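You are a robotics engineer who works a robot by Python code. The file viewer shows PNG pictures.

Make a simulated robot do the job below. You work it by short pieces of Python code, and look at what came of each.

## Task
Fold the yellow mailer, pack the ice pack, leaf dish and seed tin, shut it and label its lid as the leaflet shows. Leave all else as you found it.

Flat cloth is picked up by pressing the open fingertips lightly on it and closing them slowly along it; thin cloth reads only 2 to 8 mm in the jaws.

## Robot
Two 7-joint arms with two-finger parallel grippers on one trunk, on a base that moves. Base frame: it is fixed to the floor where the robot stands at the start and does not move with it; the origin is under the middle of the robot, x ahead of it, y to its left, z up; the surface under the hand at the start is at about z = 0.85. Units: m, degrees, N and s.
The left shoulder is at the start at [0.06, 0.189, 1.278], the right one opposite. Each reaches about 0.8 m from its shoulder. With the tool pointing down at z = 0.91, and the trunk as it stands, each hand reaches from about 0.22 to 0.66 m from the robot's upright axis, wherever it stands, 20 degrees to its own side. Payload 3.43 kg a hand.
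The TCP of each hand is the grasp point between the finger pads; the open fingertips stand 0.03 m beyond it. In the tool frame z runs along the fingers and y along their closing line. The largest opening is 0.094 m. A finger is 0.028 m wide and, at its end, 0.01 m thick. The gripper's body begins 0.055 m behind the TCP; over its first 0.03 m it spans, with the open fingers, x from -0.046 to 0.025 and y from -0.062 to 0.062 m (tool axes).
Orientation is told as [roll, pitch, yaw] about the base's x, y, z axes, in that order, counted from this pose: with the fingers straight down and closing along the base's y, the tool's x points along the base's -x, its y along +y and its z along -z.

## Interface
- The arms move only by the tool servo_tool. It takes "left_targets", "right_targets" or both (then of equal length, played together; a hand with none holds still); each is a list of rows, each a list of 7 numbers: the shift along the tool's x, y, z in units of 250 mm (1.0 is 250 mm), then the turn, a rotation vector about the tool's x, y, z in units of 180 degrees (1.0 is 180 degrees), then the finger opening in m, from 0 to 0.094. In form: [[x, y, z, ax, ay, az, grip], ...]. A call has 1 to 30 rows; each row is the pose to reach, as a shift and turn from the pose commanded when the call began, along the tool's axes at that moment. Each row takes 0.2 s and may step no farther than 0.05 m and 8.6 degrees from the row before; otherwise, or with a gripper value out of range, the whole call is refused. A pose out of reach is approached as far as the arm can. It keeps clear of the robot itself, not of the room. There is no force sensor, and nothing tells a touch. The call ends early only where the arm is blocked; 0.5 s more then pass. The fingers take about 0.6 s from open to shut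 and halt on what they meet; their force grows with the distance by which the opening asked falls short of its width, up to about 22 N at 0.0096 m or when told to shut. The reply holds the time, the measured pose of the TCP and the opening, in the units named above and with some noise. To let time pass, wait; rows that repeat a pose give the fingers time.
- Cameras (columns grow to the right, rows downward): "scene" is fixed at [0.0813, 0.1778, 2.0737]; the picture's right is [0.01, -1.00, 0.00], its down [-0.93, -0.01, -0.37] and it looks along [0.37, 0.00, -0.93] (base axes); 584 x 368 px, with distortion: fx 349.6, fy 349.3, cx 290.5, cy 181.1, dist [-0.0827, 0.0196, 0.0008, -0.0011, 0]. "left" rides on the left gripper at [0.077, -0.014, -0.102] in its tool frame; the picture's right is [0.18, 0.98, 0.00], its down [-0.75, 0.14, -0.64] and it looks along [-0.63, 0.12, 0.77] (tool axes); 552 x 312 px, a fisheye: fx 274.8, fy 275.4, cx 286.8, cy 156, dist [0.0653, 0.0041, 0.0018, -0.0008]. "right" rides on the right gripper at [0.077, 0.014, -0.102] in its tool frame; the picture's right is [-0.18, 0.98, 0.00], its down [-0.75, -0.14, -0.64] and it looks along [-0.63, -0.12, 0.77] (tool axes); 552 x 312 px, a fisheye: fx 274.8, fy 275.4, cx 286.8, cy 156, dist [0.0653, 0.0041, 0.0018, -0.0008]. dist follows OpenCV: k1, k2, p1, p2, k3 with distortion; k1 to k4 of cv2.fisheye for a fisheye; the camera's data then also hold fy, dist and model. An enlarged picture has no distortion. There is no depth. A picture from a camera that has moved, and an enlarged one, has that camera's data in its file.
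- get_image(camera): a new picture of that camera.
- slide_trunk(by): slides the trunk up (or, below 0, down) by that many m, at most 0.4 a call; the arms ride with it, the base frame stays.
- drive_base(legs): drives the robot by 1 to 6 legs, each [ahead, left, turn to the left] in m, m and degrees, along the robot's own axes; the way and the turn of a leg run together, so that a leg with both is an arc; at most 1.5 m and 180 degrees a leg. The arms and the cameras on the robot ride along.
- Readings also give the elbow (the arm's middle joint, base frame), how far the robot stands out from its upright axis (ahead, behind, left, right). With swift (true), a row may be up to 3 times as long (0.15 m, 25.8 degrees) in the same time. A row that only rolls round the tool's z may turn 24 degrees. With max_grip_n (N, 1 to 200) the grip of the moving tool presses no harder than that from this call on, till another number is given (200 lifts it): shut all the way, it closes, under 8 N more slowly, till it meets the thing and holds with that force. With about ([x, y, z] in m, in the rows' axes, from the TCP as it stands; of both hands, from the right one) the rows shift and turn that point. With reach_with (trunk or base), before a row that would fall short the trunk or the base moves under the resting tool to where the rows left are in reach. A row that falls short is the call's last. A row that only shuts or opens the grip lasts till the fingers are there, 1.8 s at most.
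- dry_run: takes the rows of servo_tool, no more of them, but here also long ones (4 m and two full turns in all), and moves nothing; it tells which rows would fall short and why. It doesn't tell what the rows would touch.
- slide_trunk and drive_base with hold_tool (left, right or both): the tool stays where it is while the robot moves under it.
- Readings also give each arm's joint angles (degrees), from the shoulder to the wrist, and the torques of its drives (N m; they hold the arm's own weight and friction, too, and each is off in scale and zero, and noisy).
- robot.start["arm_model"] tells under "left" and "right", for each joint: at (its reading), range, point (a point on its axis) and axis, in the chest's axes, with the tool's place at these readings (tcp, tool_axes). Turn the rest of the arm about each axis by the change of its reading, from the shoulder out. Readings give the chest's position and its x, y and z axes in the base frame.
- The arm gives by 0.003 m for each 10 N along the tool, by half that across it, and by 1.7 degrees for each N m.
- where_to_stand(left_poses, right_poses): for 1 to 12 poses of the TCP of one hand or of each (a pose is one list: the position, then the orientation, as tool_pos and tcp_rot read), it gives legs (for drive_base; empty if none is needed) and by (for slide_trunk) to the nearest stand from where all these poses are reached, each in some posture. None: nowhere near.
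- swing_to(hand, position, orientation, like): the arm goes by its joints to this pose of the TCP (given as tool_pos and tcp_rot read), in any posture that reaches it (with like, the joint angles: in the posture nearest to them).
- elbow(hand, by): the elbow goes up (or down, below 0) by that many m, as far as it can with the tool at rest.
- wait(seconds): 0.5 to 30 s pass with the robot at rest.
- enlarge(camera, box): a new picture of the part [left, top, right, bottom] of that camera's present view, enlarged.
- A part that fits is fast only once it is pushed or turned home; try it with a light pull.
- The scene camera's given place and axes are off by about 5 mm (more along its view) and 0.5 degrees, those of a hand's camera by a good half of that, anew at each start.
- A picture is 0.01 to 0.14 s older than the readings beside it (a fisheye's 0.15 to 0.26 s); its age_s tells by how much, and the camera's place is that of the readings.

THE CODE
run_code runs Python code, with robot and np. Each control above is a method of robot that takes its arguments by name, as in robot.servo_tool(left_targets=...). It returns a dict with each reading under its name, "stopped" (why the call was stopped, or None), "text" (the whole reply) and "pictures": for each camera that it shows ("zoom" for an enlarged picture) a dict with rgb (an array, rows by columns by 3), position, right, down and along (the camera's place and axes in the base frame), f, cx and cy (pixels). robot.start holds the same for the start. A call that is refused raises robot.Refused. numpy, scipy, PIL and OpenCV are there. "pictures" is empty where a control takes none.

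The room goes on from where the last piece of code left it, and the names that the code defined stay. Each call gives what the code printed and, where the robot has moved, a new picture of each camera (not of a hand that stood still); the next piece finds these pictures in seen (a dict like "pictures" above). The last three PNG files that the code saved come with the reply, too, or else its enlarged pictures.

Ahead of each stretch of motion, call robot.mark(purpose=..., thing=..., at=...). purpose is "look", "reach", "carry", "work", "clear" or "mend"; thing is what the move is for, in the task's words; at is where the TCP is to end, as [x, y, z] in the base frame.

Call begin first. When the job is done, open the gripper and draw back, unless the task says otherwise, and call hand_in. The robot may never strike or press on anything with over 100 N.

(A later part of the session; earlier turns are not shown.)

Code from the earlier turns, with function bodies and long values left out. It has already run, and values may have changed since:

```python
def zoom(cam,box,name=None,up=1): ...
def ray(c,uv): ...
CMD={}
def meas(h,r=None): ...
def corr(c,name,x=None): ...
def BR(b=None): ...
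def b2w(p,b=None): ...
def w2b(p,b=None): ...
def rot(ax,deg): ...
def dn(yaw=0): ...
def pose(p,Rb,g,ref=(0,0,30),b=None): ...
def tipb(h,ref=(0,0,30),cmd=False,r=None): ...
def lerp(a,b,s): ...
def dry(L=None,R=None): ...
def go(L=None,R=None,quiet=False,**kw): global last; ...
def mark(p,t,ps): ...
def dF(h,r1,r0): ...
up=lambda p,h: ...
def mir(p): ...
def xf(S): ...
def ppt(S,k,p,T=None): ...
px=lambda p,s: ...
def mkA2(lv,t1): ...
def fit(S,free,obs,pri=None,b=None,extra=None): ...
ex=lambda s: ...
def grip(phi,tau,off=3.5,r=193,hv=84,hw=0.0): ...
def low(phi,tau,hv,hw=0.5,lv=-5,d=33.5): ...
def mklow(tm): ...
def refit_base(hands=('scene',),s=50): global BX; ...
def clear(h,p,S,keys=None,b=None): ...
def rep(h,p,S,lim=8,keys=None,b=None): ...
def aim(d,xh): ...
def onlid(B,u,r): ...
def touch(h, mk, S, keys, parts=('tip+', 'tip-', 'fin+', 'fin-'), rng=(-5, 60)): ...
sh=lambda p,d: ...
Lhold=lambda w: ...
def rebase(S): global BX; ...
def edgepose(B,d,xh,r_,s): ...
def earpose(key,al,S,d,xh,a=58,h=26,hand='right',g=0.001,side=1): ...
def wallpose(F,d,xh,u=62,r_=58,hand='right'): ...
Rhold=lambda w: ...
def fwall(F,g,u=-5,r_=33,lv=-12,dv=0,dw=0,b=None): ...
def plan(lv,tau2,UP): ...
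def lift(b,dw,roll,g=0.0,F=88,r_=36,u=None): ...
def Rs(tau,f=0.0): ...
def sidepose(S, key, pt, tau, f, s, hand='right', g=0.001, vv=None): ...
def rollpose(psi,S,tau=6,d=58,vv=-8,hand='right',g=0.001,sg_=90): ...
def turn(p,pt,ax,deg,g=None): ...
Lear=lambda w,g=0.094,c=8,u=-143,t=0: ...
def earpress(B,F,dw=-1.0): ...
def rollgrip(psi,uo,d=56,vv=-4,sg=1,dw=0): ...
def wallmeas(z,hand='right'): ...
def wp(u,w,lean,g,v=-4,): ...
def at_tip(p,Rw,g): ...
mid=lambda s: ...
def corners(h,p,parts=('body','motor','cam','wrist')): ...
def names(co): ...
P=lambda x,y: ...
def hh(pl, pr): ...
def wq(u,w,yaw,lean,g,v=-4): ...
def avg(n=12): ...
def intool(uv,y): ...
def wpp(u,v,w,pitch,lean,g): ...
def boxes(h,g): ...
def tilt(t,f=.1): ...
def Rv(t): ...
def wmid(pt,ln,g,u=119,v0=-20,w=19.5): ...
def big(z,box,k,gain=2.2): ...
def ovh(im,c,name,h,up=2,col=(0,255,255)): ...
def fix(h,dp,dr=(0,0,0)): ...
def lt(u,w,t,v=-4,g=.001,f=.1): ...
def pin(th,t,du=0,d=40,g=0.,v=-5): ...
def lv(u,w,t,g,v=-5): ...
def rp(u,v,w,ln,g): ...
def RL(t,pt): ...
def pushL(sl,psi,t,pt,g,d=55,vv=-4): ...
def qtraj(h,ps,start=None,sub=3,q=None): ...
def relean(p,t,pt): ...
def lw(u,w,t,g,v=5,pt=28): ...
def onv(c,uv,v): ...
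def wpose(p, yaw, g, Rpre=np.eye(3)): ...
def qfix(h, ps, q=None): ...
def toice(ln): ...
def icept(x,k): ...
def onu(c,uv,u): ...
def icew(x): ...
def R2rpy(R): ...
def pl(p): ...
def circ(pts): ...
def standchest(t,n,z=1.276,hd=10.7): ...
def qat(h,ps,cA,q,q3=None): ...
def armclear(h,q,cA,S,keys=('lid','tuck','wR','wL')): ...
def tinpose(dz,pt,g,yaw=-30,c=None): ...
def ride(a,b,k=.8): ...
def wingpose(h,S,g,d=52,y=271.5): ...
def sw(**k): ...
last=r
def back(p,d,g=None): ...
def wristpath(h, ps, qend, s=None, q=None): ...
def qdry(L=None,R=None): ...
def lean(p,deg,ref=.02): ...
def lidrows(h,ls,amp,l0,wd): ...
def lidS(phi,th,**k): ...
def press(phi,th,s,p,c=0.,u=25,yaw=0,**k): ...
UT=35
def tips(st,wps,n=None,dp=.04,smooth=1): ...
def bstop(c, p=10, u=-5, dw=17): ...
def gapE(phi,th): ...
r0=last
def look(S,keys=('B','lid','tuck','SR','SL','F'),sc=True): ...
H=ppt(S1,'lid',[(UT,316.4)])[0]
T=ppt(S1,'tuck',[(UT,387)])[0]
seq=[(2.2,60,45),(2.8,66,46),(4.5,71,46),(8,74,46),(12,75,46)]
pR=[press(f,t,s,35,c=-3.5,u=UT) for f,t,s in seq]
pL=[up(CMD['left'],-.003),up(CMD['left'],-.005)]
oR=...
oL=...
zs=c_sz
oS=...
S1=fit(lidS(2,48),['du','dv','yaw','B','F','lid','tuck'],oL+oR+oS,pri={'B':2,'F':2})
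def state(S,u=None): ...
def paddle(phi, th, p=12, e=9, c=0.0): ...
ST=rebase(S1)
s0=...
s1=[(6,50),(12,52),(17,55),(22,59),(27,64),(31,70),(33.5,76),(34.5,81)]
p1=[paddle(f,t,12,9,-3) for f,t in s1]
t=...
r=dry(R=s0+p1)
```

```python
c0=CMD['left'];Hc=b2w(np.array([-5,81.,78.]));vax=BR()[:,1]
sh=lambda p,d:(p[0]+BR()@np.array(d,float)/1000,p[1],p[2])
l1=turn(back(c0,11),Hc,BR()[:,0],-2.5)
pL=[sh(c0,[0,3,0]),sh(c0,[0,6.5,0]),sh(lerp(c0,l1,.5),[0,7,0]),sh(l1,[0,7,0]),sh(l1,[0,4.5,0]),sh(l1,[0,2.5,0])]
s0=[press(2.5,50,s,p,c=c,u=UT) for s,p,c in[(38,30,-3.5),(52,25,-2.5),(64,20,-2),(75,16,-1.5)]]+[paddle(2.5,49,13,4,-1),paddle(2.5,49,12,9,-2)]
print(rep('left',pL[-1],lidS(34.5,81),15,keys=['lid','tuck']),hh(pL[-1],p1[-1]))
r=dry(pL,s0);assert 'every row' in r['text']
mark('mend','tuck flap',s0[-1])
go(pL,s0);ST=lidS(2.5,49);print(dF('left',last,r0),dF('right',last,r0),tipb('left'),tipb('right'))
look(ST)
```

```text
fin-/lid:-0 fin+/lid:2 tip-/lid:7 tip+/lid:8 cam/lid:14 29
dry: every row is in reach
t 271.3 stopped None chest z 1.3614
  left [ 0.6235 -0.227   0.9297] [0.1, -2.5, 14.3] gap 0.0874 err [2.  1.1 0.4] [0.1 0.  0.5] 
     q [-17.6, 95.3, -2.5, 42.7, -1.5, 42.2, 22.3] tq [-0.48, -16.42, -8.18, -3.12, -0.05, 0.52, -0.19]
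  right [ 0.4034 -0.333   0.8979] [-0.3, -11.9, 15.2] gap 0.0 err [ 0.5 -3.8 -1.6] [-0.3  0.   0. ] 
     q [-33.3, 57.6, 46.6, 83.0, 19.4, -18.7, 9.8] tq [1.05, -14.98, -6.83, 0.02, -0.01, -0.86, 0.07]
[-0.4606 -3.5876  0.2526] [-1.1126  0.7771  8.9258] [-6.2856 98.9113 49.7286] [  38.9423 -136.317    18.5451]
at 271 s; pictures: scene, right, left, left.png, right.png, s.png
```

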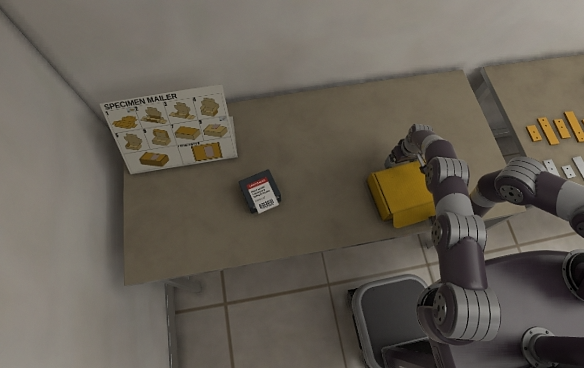

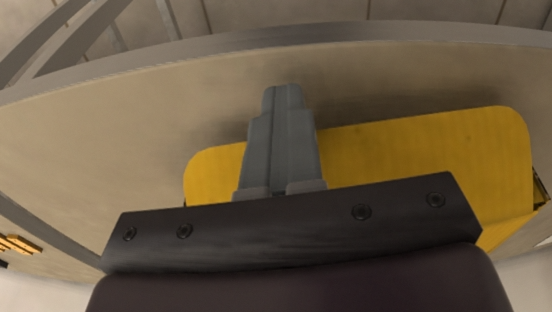

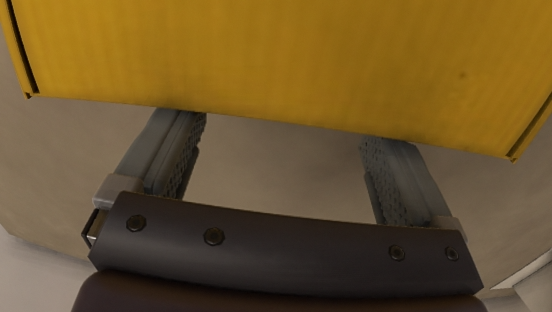

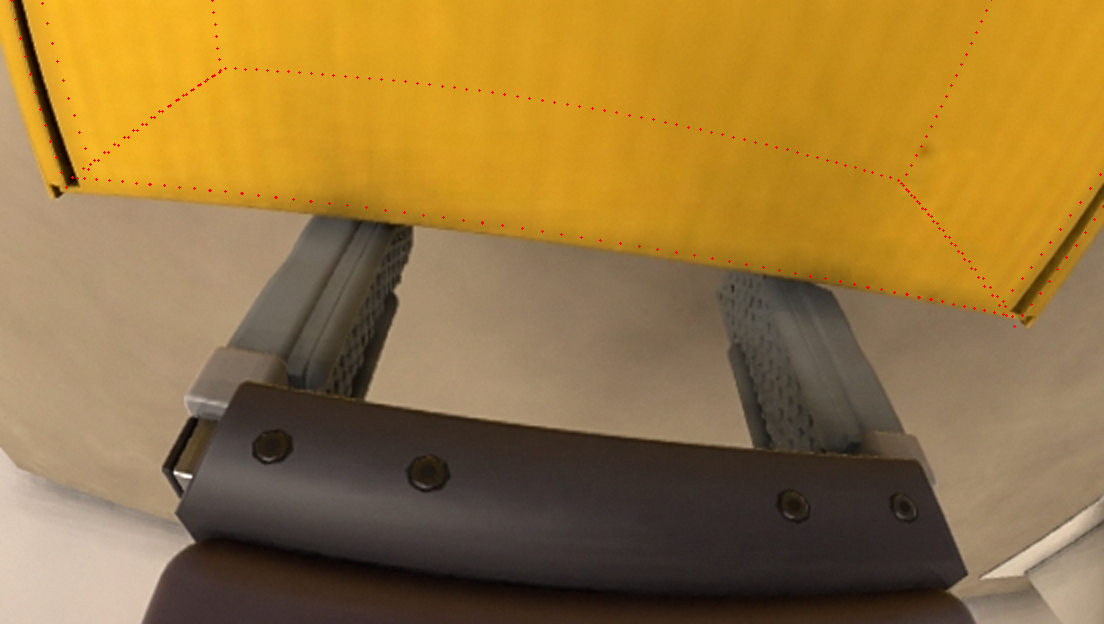

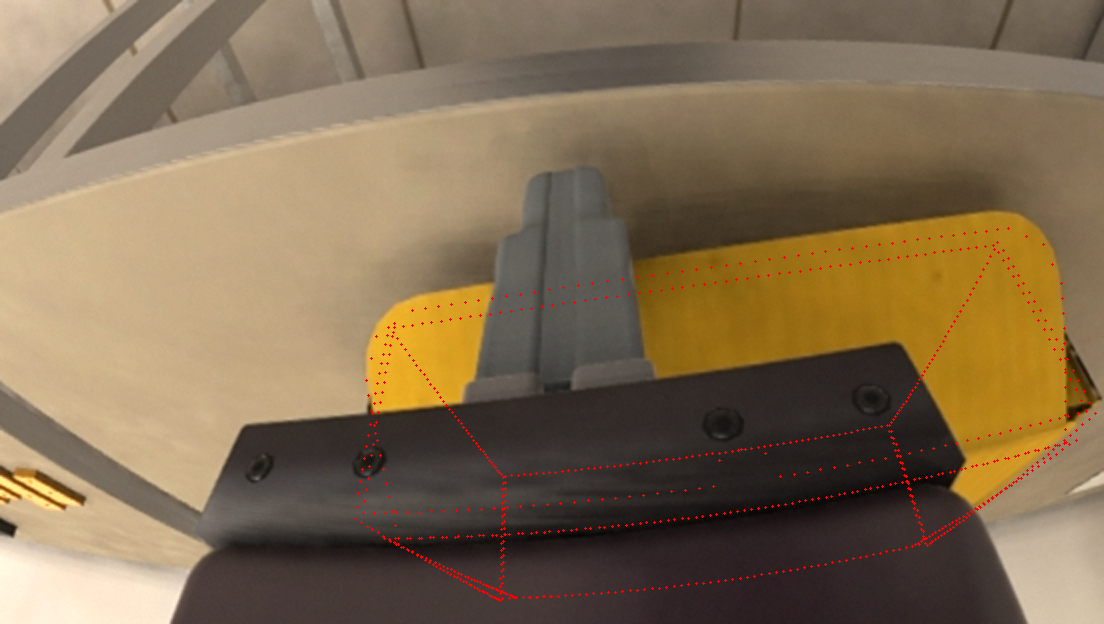

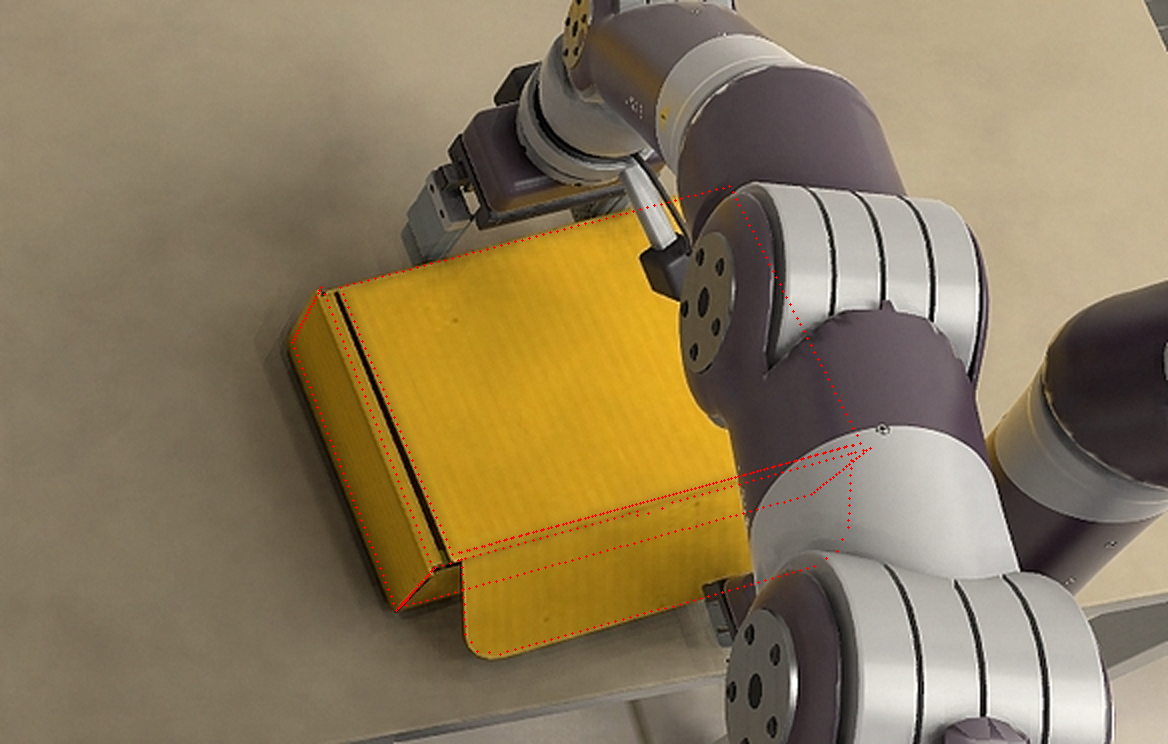

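```python
def edge_e(uv,cam=None):
    cc=corr(cam or c_right,'right');p,R=meas('right');o,d=ray(cc,uv);ol=R.T@(o-p)*1000;dl=R.T@d;k=(-14.5-ol[0])/dl[0];q=ol+k*dl
    return q.round(1),round(30-q[2],1),w2b(p+R@q/1000).round(1)
print(edge_e(P(490,284)),edge_e(P(640,257)))
z=zoom('right',[200,70,360,200],'a.png',2)
```

```text
(array([-14.5, -28.3,  27.4]), np.float64(2.6), array([  67.2, -122.6,   24.2])) (array([-14.5,  16.1,  29.5]), np.float64(0.5), array([  22.8, -122.3,   22. ]))
at 271 s; pictures: a.png
```

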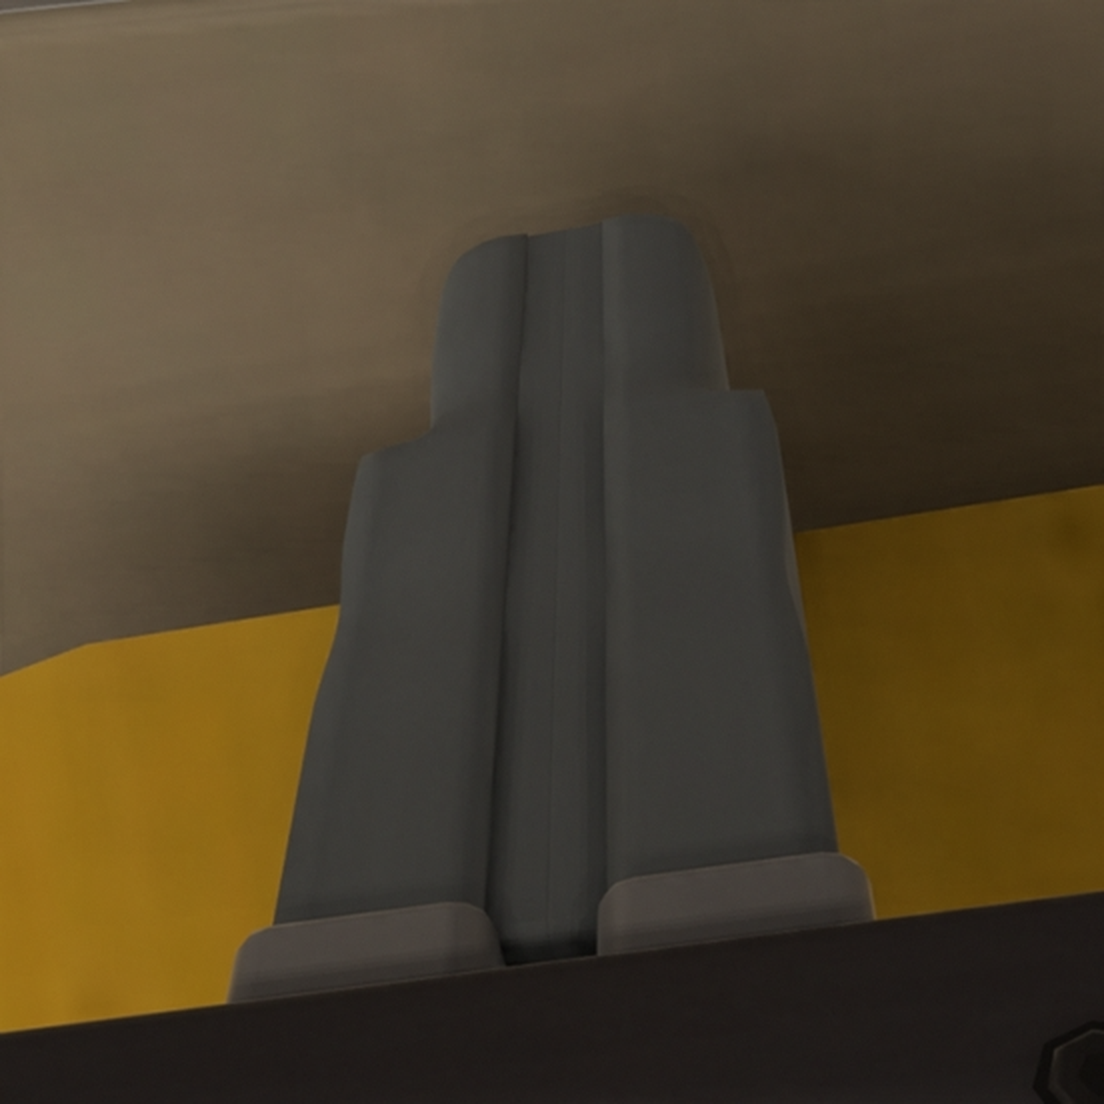

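```python
pR=[paddle(2.5,49,12,14.5,-2),paddle(2.5,49.5,12,14.5,-2.5)]+[paddle(f,t,12,e,-3) for f,t,e in[(6,50.5,13.5),(11,52,12.5),(17,55,11.5)]]
r=dry(R=pR);assert 'every row' in r['text']
mark('work','tuck flap',pR[-1])
go(R=pR);ST=lidS(17,55);print(dF('left',last,r0),dF('right',last,r0),tipb('left'),tipb('right'))
look(ST)
```

```text
dry: every row is in reach
t 272.6 stopped None chest z 1.3614
  right [ 0.4177 -0.3302  0.931 ] [-0.3, -11.8, 15.3] gap 0.0 err [ 1.2 -4.7 -1.1] [-0.3  0.1  0.1] 
     q [-31.9, 52.1, 44.8, 87.5, 21.3, -16.1, 6.2] tq [0.47, -15.13, -7.69, -0.41, 0.1, -1.02, -0.04]
[-0.824  -4.1969  1.534 ] [-1.6334  1.468   8.6535] [-6.1991 99.9488 47.9267] [  39.9508 -121.8322   51.6344]
at 273 s; pictures: scene, right, left.png, right.png, s.png
```

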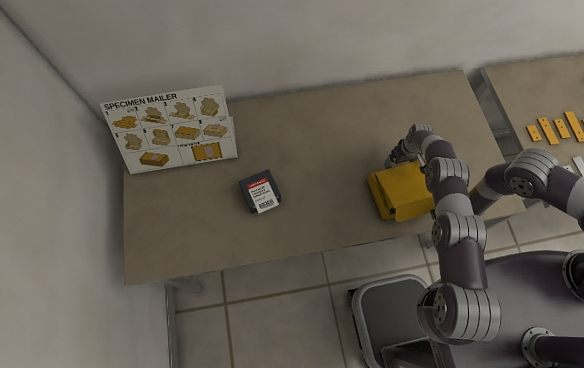

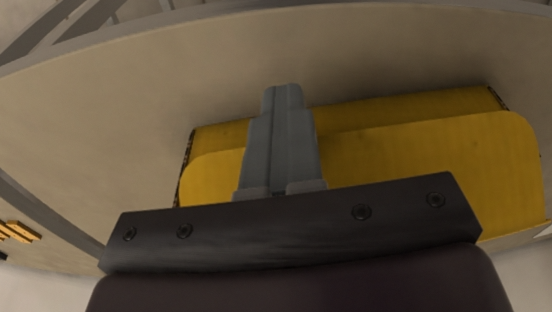

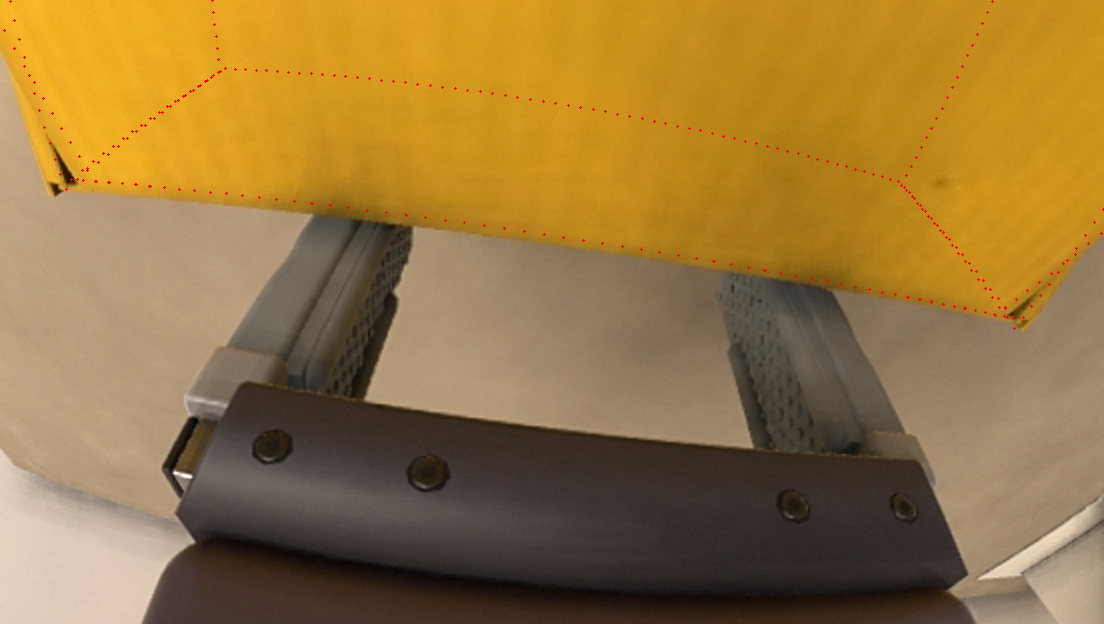

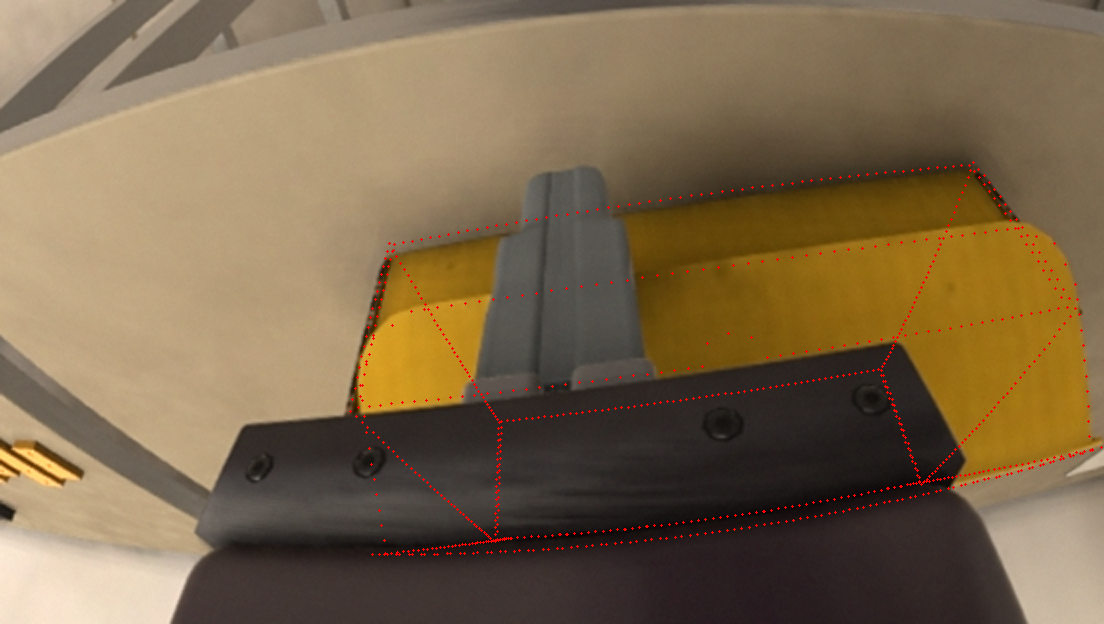

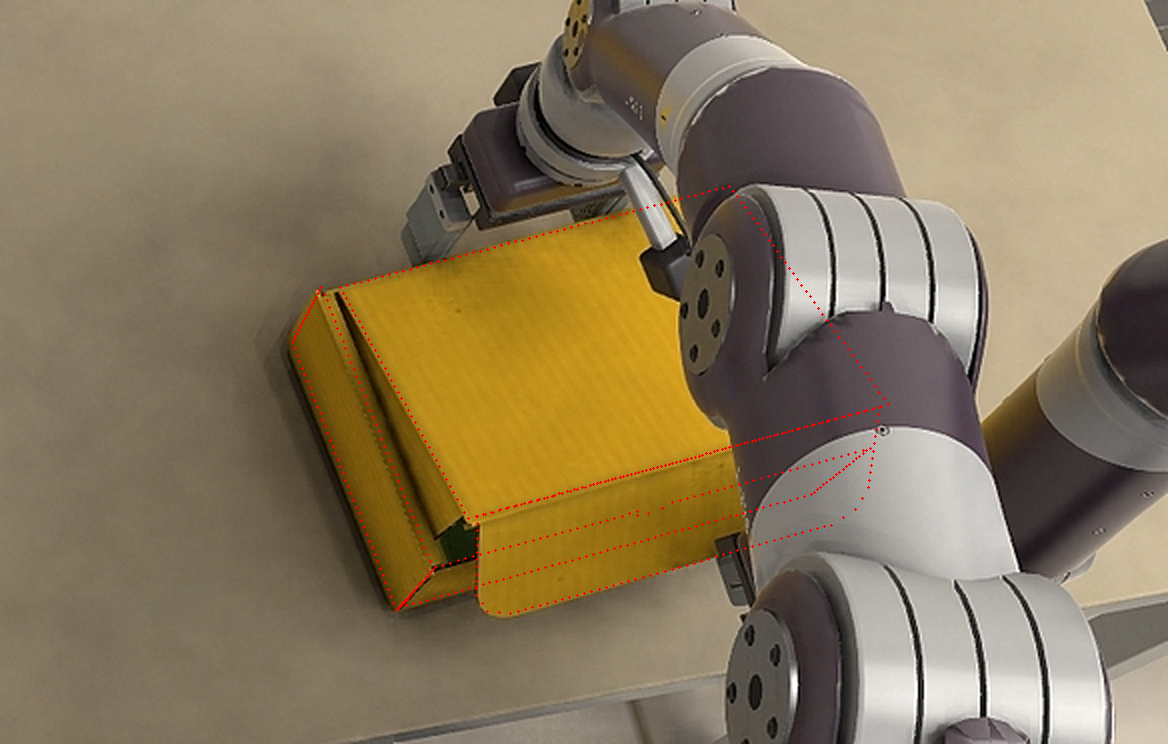

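```python
s1=[(22,59),(27,64),(31,70),(33.5,76),(34.5,81)]
pR=[paddle(f,t,12,10,-1.5) for f,t in s1]
for p,(f,t) in zip(pR,s1): print(w2b(p[0]+p[1]@[0,0,.03]).round(0),rep('right',p,lidS(f,t,F=87),10),hh(CMD['left'],p))
r=dry(R=pR);assert 'every row' in r['text']
mark('work','tuck flap',pR[-1])
go(R=pR);ST=lidS(34.5,81);print(dF('left',last,r0),dF('right',last,r0),tipb('left'),tipb('right'))
look(ST)
```

```text
[  35. -115.   64.] tip-/tuck:-2 tip+/tuck:-2 fin+/tuck:6 fin-/tuck:6 73
[  35. -104.   74.] tip+/tuck:-1 tip-/tuck:-1 tip+/F:4 tip-/F:4 fin+/tuck:6 fin-/tuck:6 61
[ 35. -91.  81.] tip-/tuck:-2 tip+/tuck:-1 tip+/F:4 tip-/F:4 fin-/tuck:4 fin+/tuck:4 49
[ 35. -81.  84.] tip-/tuck:-2 tip+/tuck:-2 fin+/tuck:3 fin-/tuck:3 tip+/F:5 tip-/F:5 38
[ 35. -73.  85.] tip-/tuck:-2 tip+/tuck:-1 fin+/tuck:2 fin-/tuck:2 tip+/F:5 tip-/F:5 30
dry: every row is in reach
t 274.0 stopped None chest z 1.3615
  right [ 0.4636 -0.3152  0.9644] [-0.3, -12.1, 15.2] gap 0.0 err [ 0.2 -2.3 -0.3] [-0.3 -0.2  0. ] 
     q [-28.2, 53.0, 32.6, 91.4, 32.6, -9.5, -9.1] tq [0.45, -16.06, -7.52, -0.39, 0.02, -0.85, 0.0]
[-0.4304 -2.7025  1.6972] [-1.3925  0.4744 10.8995] [-5.9623 99.6252 47.1246] [ 37.4272 -73.4565  85.0669]
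at 274 s; pictures: scene, right, left.png, right.png, s.png
```

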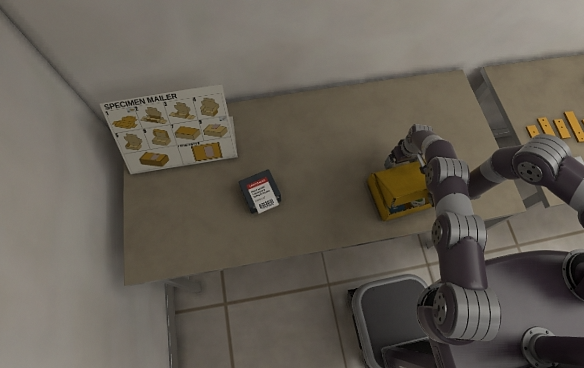

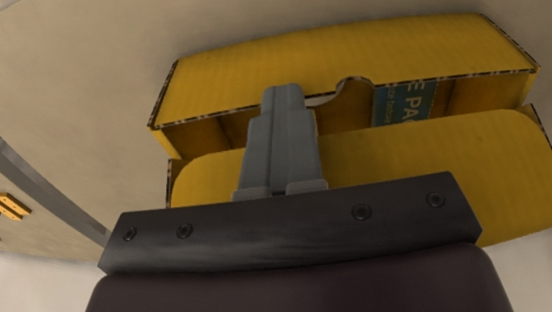

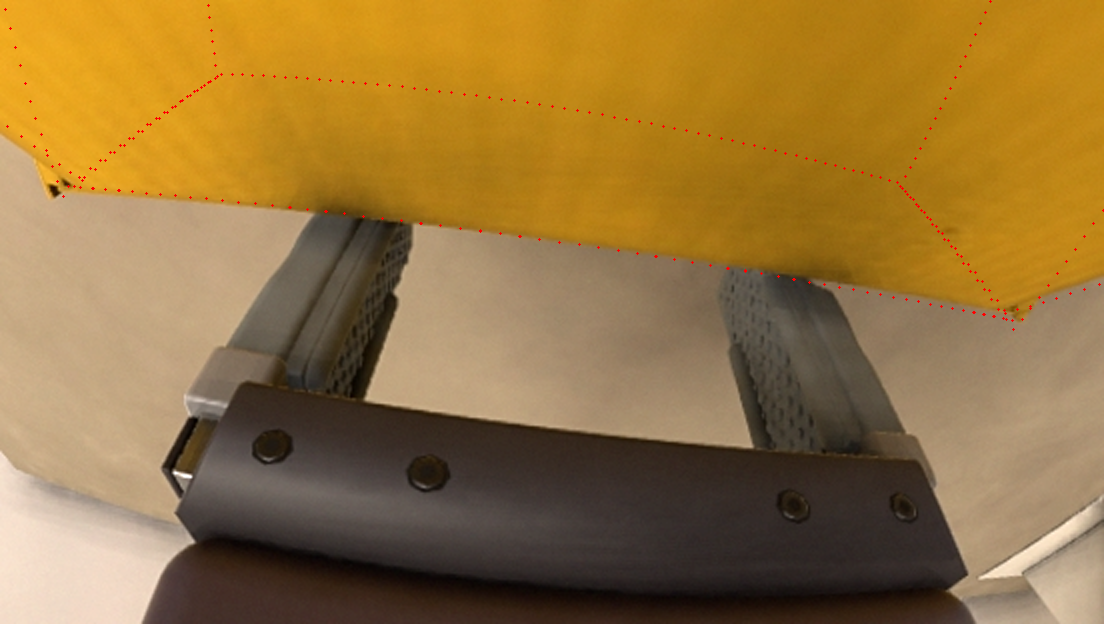

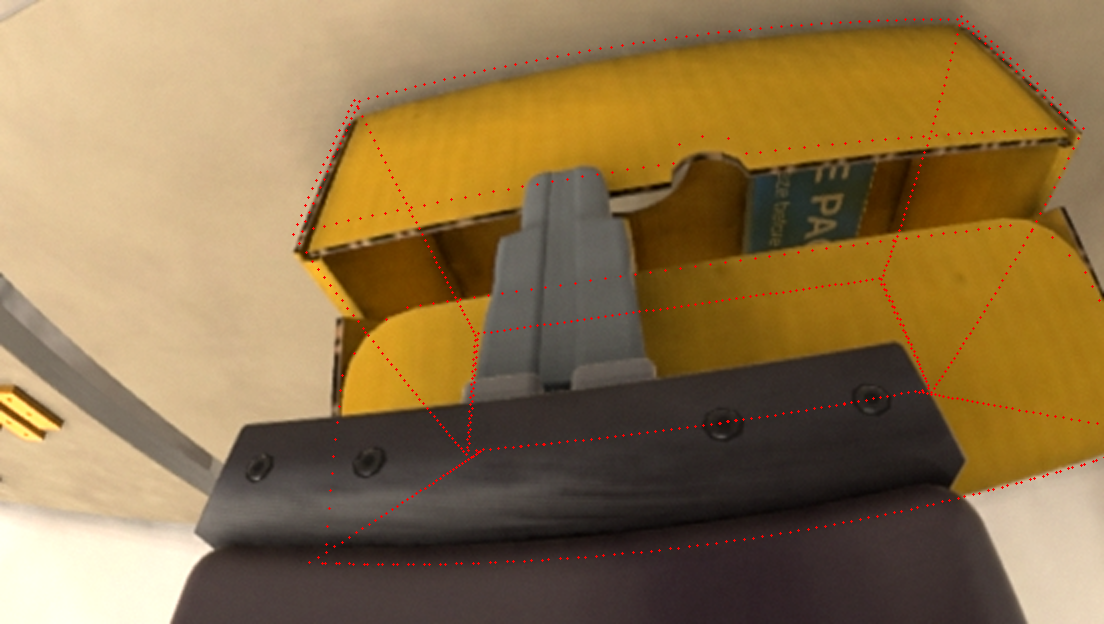

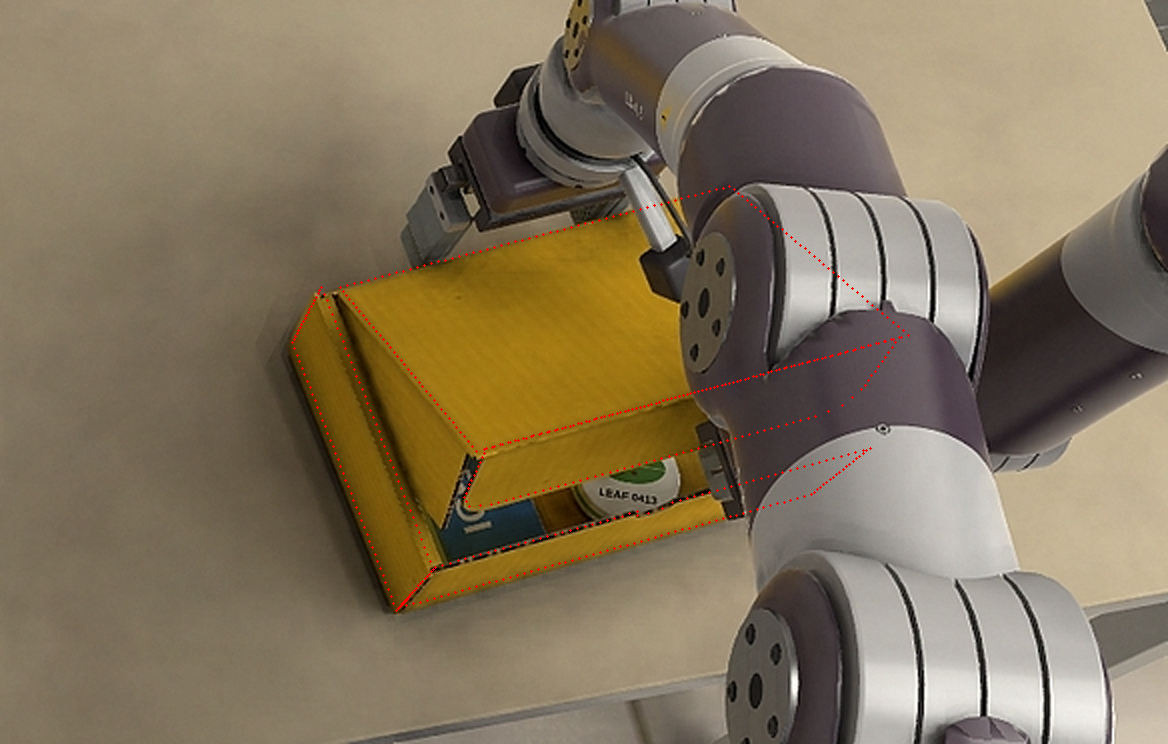

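```python
oR=[(c_right,'right',P(308,251),'F',(122,-157)),(c_right,'right',P(1068,141),'F',(-122,-157)),(c_right,'right',P(362,117),'F',(122,-81)),(c_right,'right',P(960,26),'F',(-122,-81))]
S2=fit(ST,['du','dv','dw','yaw'],oR);print(edge_e(P(490,296)),edge_e(P(640,272)))
s1=[(33.5,73),(32,63),(31,52),(30.5,41),(30.5,31)]
pR=[paddle(f,t,p,10,0) for (f,t),p in zip(s1,(13,14,15,16,17))]
for p,(f,t) in zip(pR,s1): print(w2b(p[0]+p[1]@[0,0,.03]).round(0),rep('right',p,lidS(f,t),10))
r=dry(R=pR);assert 'every row' in r['text']
mark('work','tuck flap',pR[-1])
go(R=pR);ST=lidS(*s1[-1]);print(dF('left',last,r0),dF('right',last,r0),tipb('left'),tipb('right'))
look(ST)
```

```text
{'du': -1.4, 'dv': 4.7, 'dw': 2.3, 'yaw': 0.8} res [0.2 1.6 0.3 1.6]
(array([-14.5, -27.7,  20.2]), np.float64(9.8), array([ 65.1, -61.3,  97.8])) (array([-14.5,  14.3,  21. ]), np.float64(9.0), array([ 23.1, -61.2,  96.8]))
[ 35. -85.  85.] tip+/tuck:0 tip-/tuck:0 fin+/tuck:6 fin-/tuck:6 tip+/F:8 tip-/F:8
[ 35. -99.  86.] tip-/tuck:-0 tip+/tuck:0 fin-/tuck:7 fin+/tuck:7
[  35. -111.   90.] tip-/tuck:0 tip+/tuck:0 fin-/tuck:8 fin+/tuck:8
[  35. -122.   98.] tip-/tuck:-0 tip+/tuck:-0 fin+/tuck:9 fin-/tuck:9
[  35. -129.  108.] tip-/tuck:-0 tip+/tuck:0 fin+/tuck:10 fin-/tuck:10
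dry: every row is in reach
t 275.5 stopped None chest z 1.3614
  right [ 0.4073 -0.3282  0.9867] [-0.4, -16.9, 15.2] gap 0.0 err [ 0.1 -0.2 -0.1] [-0.4 -0.  -0. ] 
     q [-35.1, 40.1, 47.2, 98.3, 24.4, -22.1, 6.6] tq [0.79, -12.22, -6.14, 0.98, 0.07, -0.21, -0.05]
[ 0.0448 -0.4155  0.6741] [-1.0483 -0.8528  3.5256] [-5.4871 98.425  48.7223] [  35.3705 -128.7671  107.9963]
at 275 s; pictures: scene, right, left.png, right.png, s.png
```

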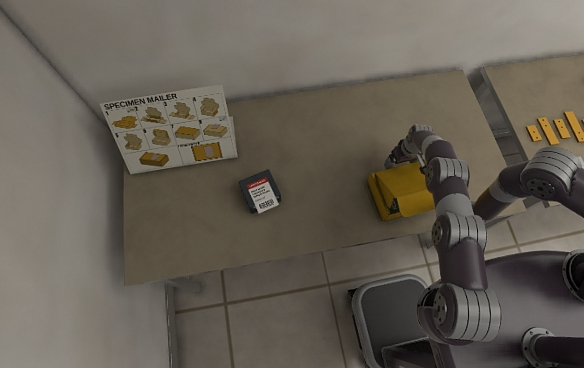

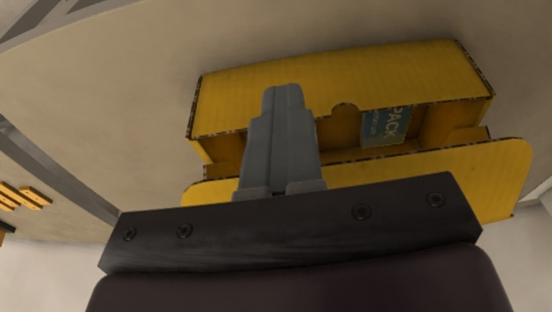

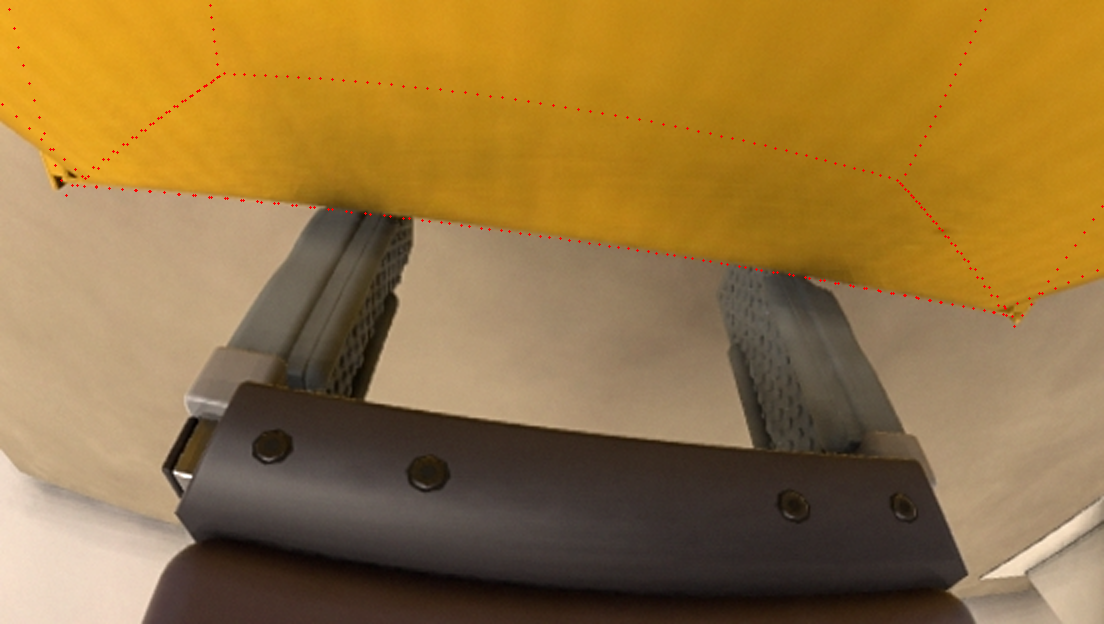

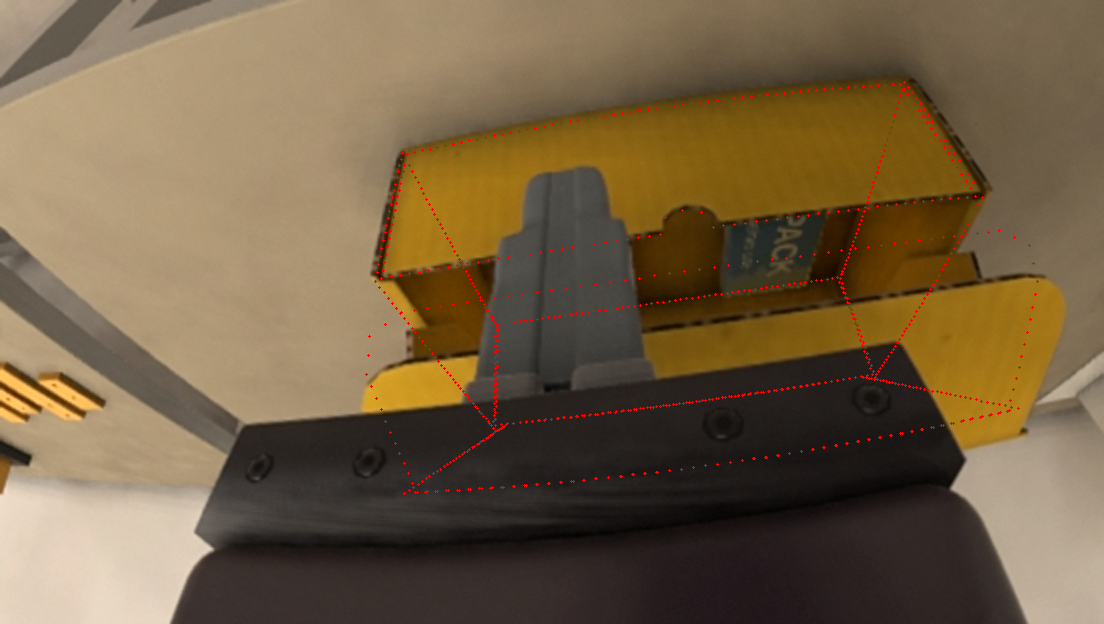

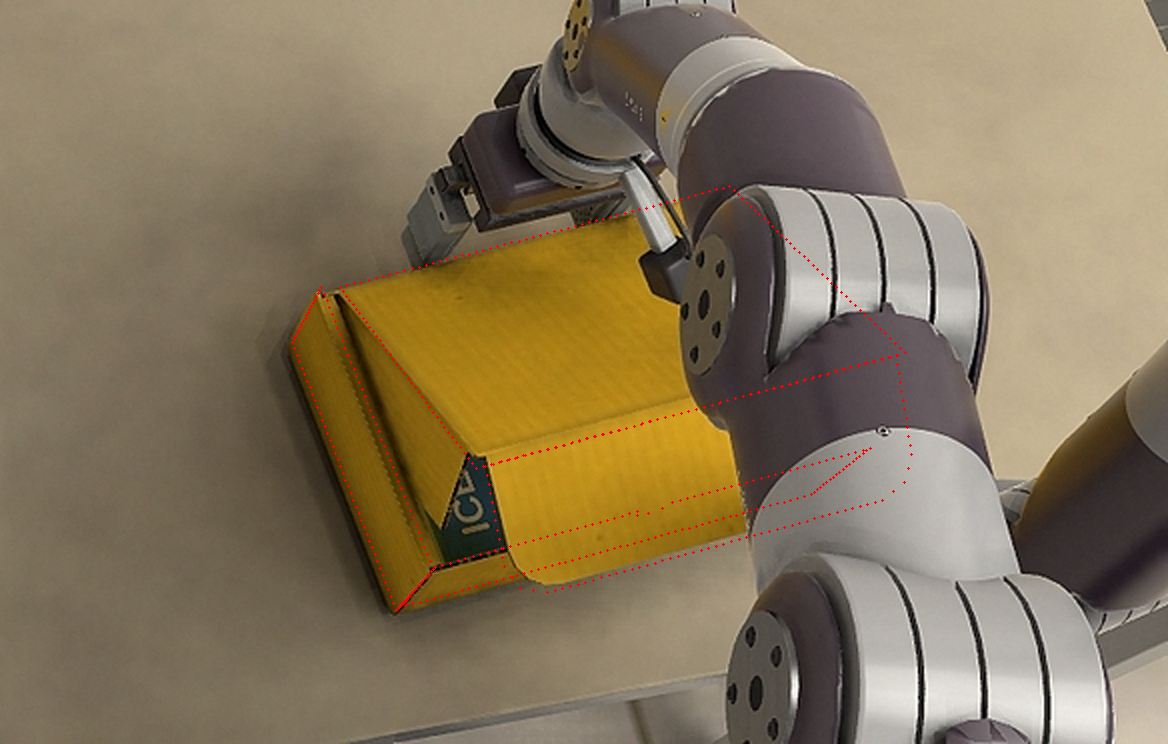

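```python
oR=[(c_right,'right',P(381,277),'F',(122,-157)),(c_right,'right',P(981,194),'F',(-122,-157)),(c_right,'right',P(406,152),'F',(122,-81)),(c_right,'right',P(905,82),'F',(-122,-81)),(c_right,'right',P(1020,432),'lid',(-109,316.4)),(c_right,'right',P(392,365),'tuck',(90,387)),(c_right,'right',P(1030,276),'tuck',(-90,387))]
zs=c_sz;oS=[(zs,'scene',P(396,613),'base',(-125,-82,0)),(zs,'scene',P(290,343),'base',(-125,82,0)),(zs,'scene',P(319,291),'SL',(-202,82)),(zs,'scene',P(431,571),'SL',(-202,-82)),(zs,'scene',P(486,455),'lid',(-109,316.4)),(zs,'scene',P(551,584),'tuck',(-90,387))]
oL=[(c_left,'left',P(58,184),'B',(122,158)),(c_left,'left',P(1019,319),'B',(-122,158))]
S1=fit(lidS(34,25),['du','dv','yaw','B','F','lid','tuck'],oL+oR+oS,pri={'B':2,'F':2});state(S1)
print(edge_e(P(480,352)),edge_e(P(650,328)),rep('right',(*meas('right'),0),S1,10))
z=zoom('scene',[400,160,460,225],'a.png',2)
```

```text
{'du': -0.8, 'dv': -1.4, 'yaw': -0.2, 'B': 91.2, 'F': 90.1, 'lid': 54.8, 'tuck': 56.5} res [3.5 1.8 1.  1.  1.1 1.1 2.9 1.5 0.4 1.9 1.2 1.2 0.3 0.9 2.3]
hinge [34.2 77.9 78. ] crease [ 33.8 -53.5 166.5] tip [  33.6 -118.7  139.4] wall [ 33.7 -82.4  77. ] phi 34.0 theta 22.5 s 92.0
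(array([-14.5, -27.3,  -1.7]), np.float64(31.7), array([  62.5, -124.1,  142.7])) (array([-14.5,  15.4,  -1.5]), np.float64(31.5), array([  19.8, -124. ,  142.2])) fin-/tuck:4 fin+/tuck:4 tip-/tuck:7 tip+/tuck:7
at 275 s; pictures: a.png
```

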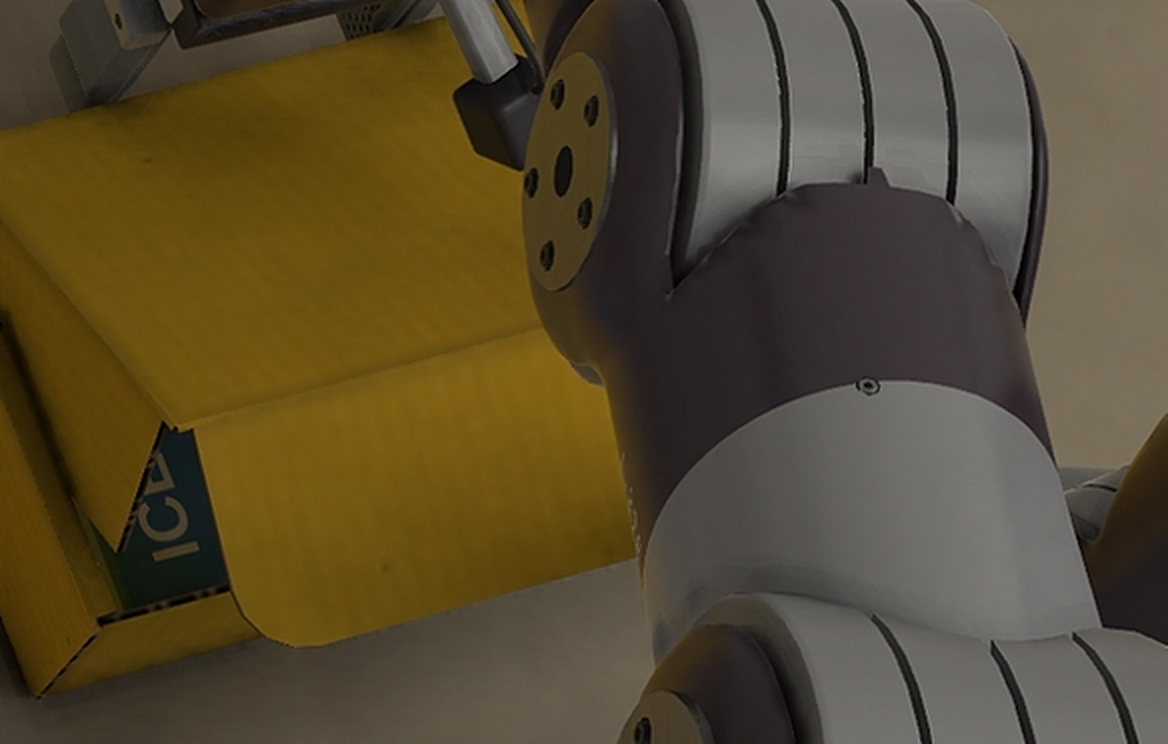

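```python
ST=rebase(S1)
c0=CMD['right']
ap=[sh(back(c0,22),[0,-2,0]),sh(back(c0,44),[0,-1,0]),press(34,22.5,68,24,c=7,u=UT),press(34,22.5,56,31,c=2.5,u=UT),press(34,23,54,35,c=0,u=UT)]
s2=[(33.7,32,-.5),(33.3,41,-1),(32.8,50,-2),(32.3,58,-2.5)]
p2=[press(f,t,54,35,c=c,u=UT) for f,t,c in s2]
s3=[(31.8,66,-3),(31,73,-3.5),(30,79,-4),(28.5,83,-4)]
p3=[press(f,t,54,35,c=c,u=UT) for f,t,c in s3]
for p in ap: print(w2b(p[0]+p[1]@[0,0,.03]).round(0),rep('right',p,ST,10))
for p,(f,t,c) in zip(p2+p3,s2+s3): print(w2b(p[0]+p[1]@[0,0,.03]).round(0),rep('right',p,lidS(f,t),10),hh(CMD['left'],p),ppt(lidS(f,t),'tuck',[(UT,387)])[0].round(0))
r=dry(R=ap+p2+p3);assert 'every row' in r['text']
mark('work','tuck flap',p2[-1])
go(R=ap+p2);ST=lidS(*s2[-1][:2]);print(dF('left',last,r0),dF('right',last,r0),tipb('left'),tipb('right'))
look(ST)
```

```text
[  36. -136.  129.] tip-/tuck:6 tip+/tuck:6
[  36. -141.  150.] 
[  35. -118.  148.] tip+/tuck:7 tip-/tuck:7
[  35. -106.  150.] tip-/tuck:2 tip+/tuck:2
[  35. -103.  148.] tip+/tuck:-1 tip-/tuck:-1
[ 35. -99. 138.] tip-/tuck:-1 tip+/tuck:-1 74 [  35. -112.  128.]
[ 35. -94. 130.] tip+/tuck:-1 tip-/tuck:-1 72 [  35. -106.  119.]
[ 35. -90. 124.] tip-/tuck:-2 tip+/tuck:-2 70 [ 35. -99. 110.]
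[ 35. -85. 118.] tip+/tuck:-3 tip-/tuck:-3 69 [ 35. -92. 103.]
[ 35. -81. 114.] tip-/tuck:-3 tip+/tuck:-3 67 [ 35. -84.  97.]
[ 35. -76. 109.] tip+/tuck:-3 tip-/tuck:-3 67 [ 35. -77.  92.]
[ 35. -73. 105.] tip-/tuck:-4 tip+/tuck:-4 fin-/tuck:9 fin+/tuck:9 66 [ 35. -71.  88.]
[ 35. -72. 101.] tip+/tuck:-4 tip-/tuck:-4 fin-/tuck:8 fin+/tuck:8 68 [ 35. -68.  83.]
dry: every row is in reach
t 277.7 stopped None chest z 1.3602
  right [ 0.4386 -0.32    0.9936] [-0.2, -35.0, 15.2] gap 0.0 err [-0.5 -2.   0.8] [-0.2 -0.   0.2] 
     q [-37.7, 41.6, 52.3, 95.9, 27.5, -43.5, 7.5] tq [0.96, -12.72, -6.15, 0.51, 0.27, -0.79, 0.01]
[-0.4345 -2.3839  0.7036] [0.2415 1.8639 1.8362] [ -4.7321 100.0591  49.1222] [ 36.7768 -86.3881 119.0256]
at 278 s; pictures: scene, right, left.png, right.png, s.png
```

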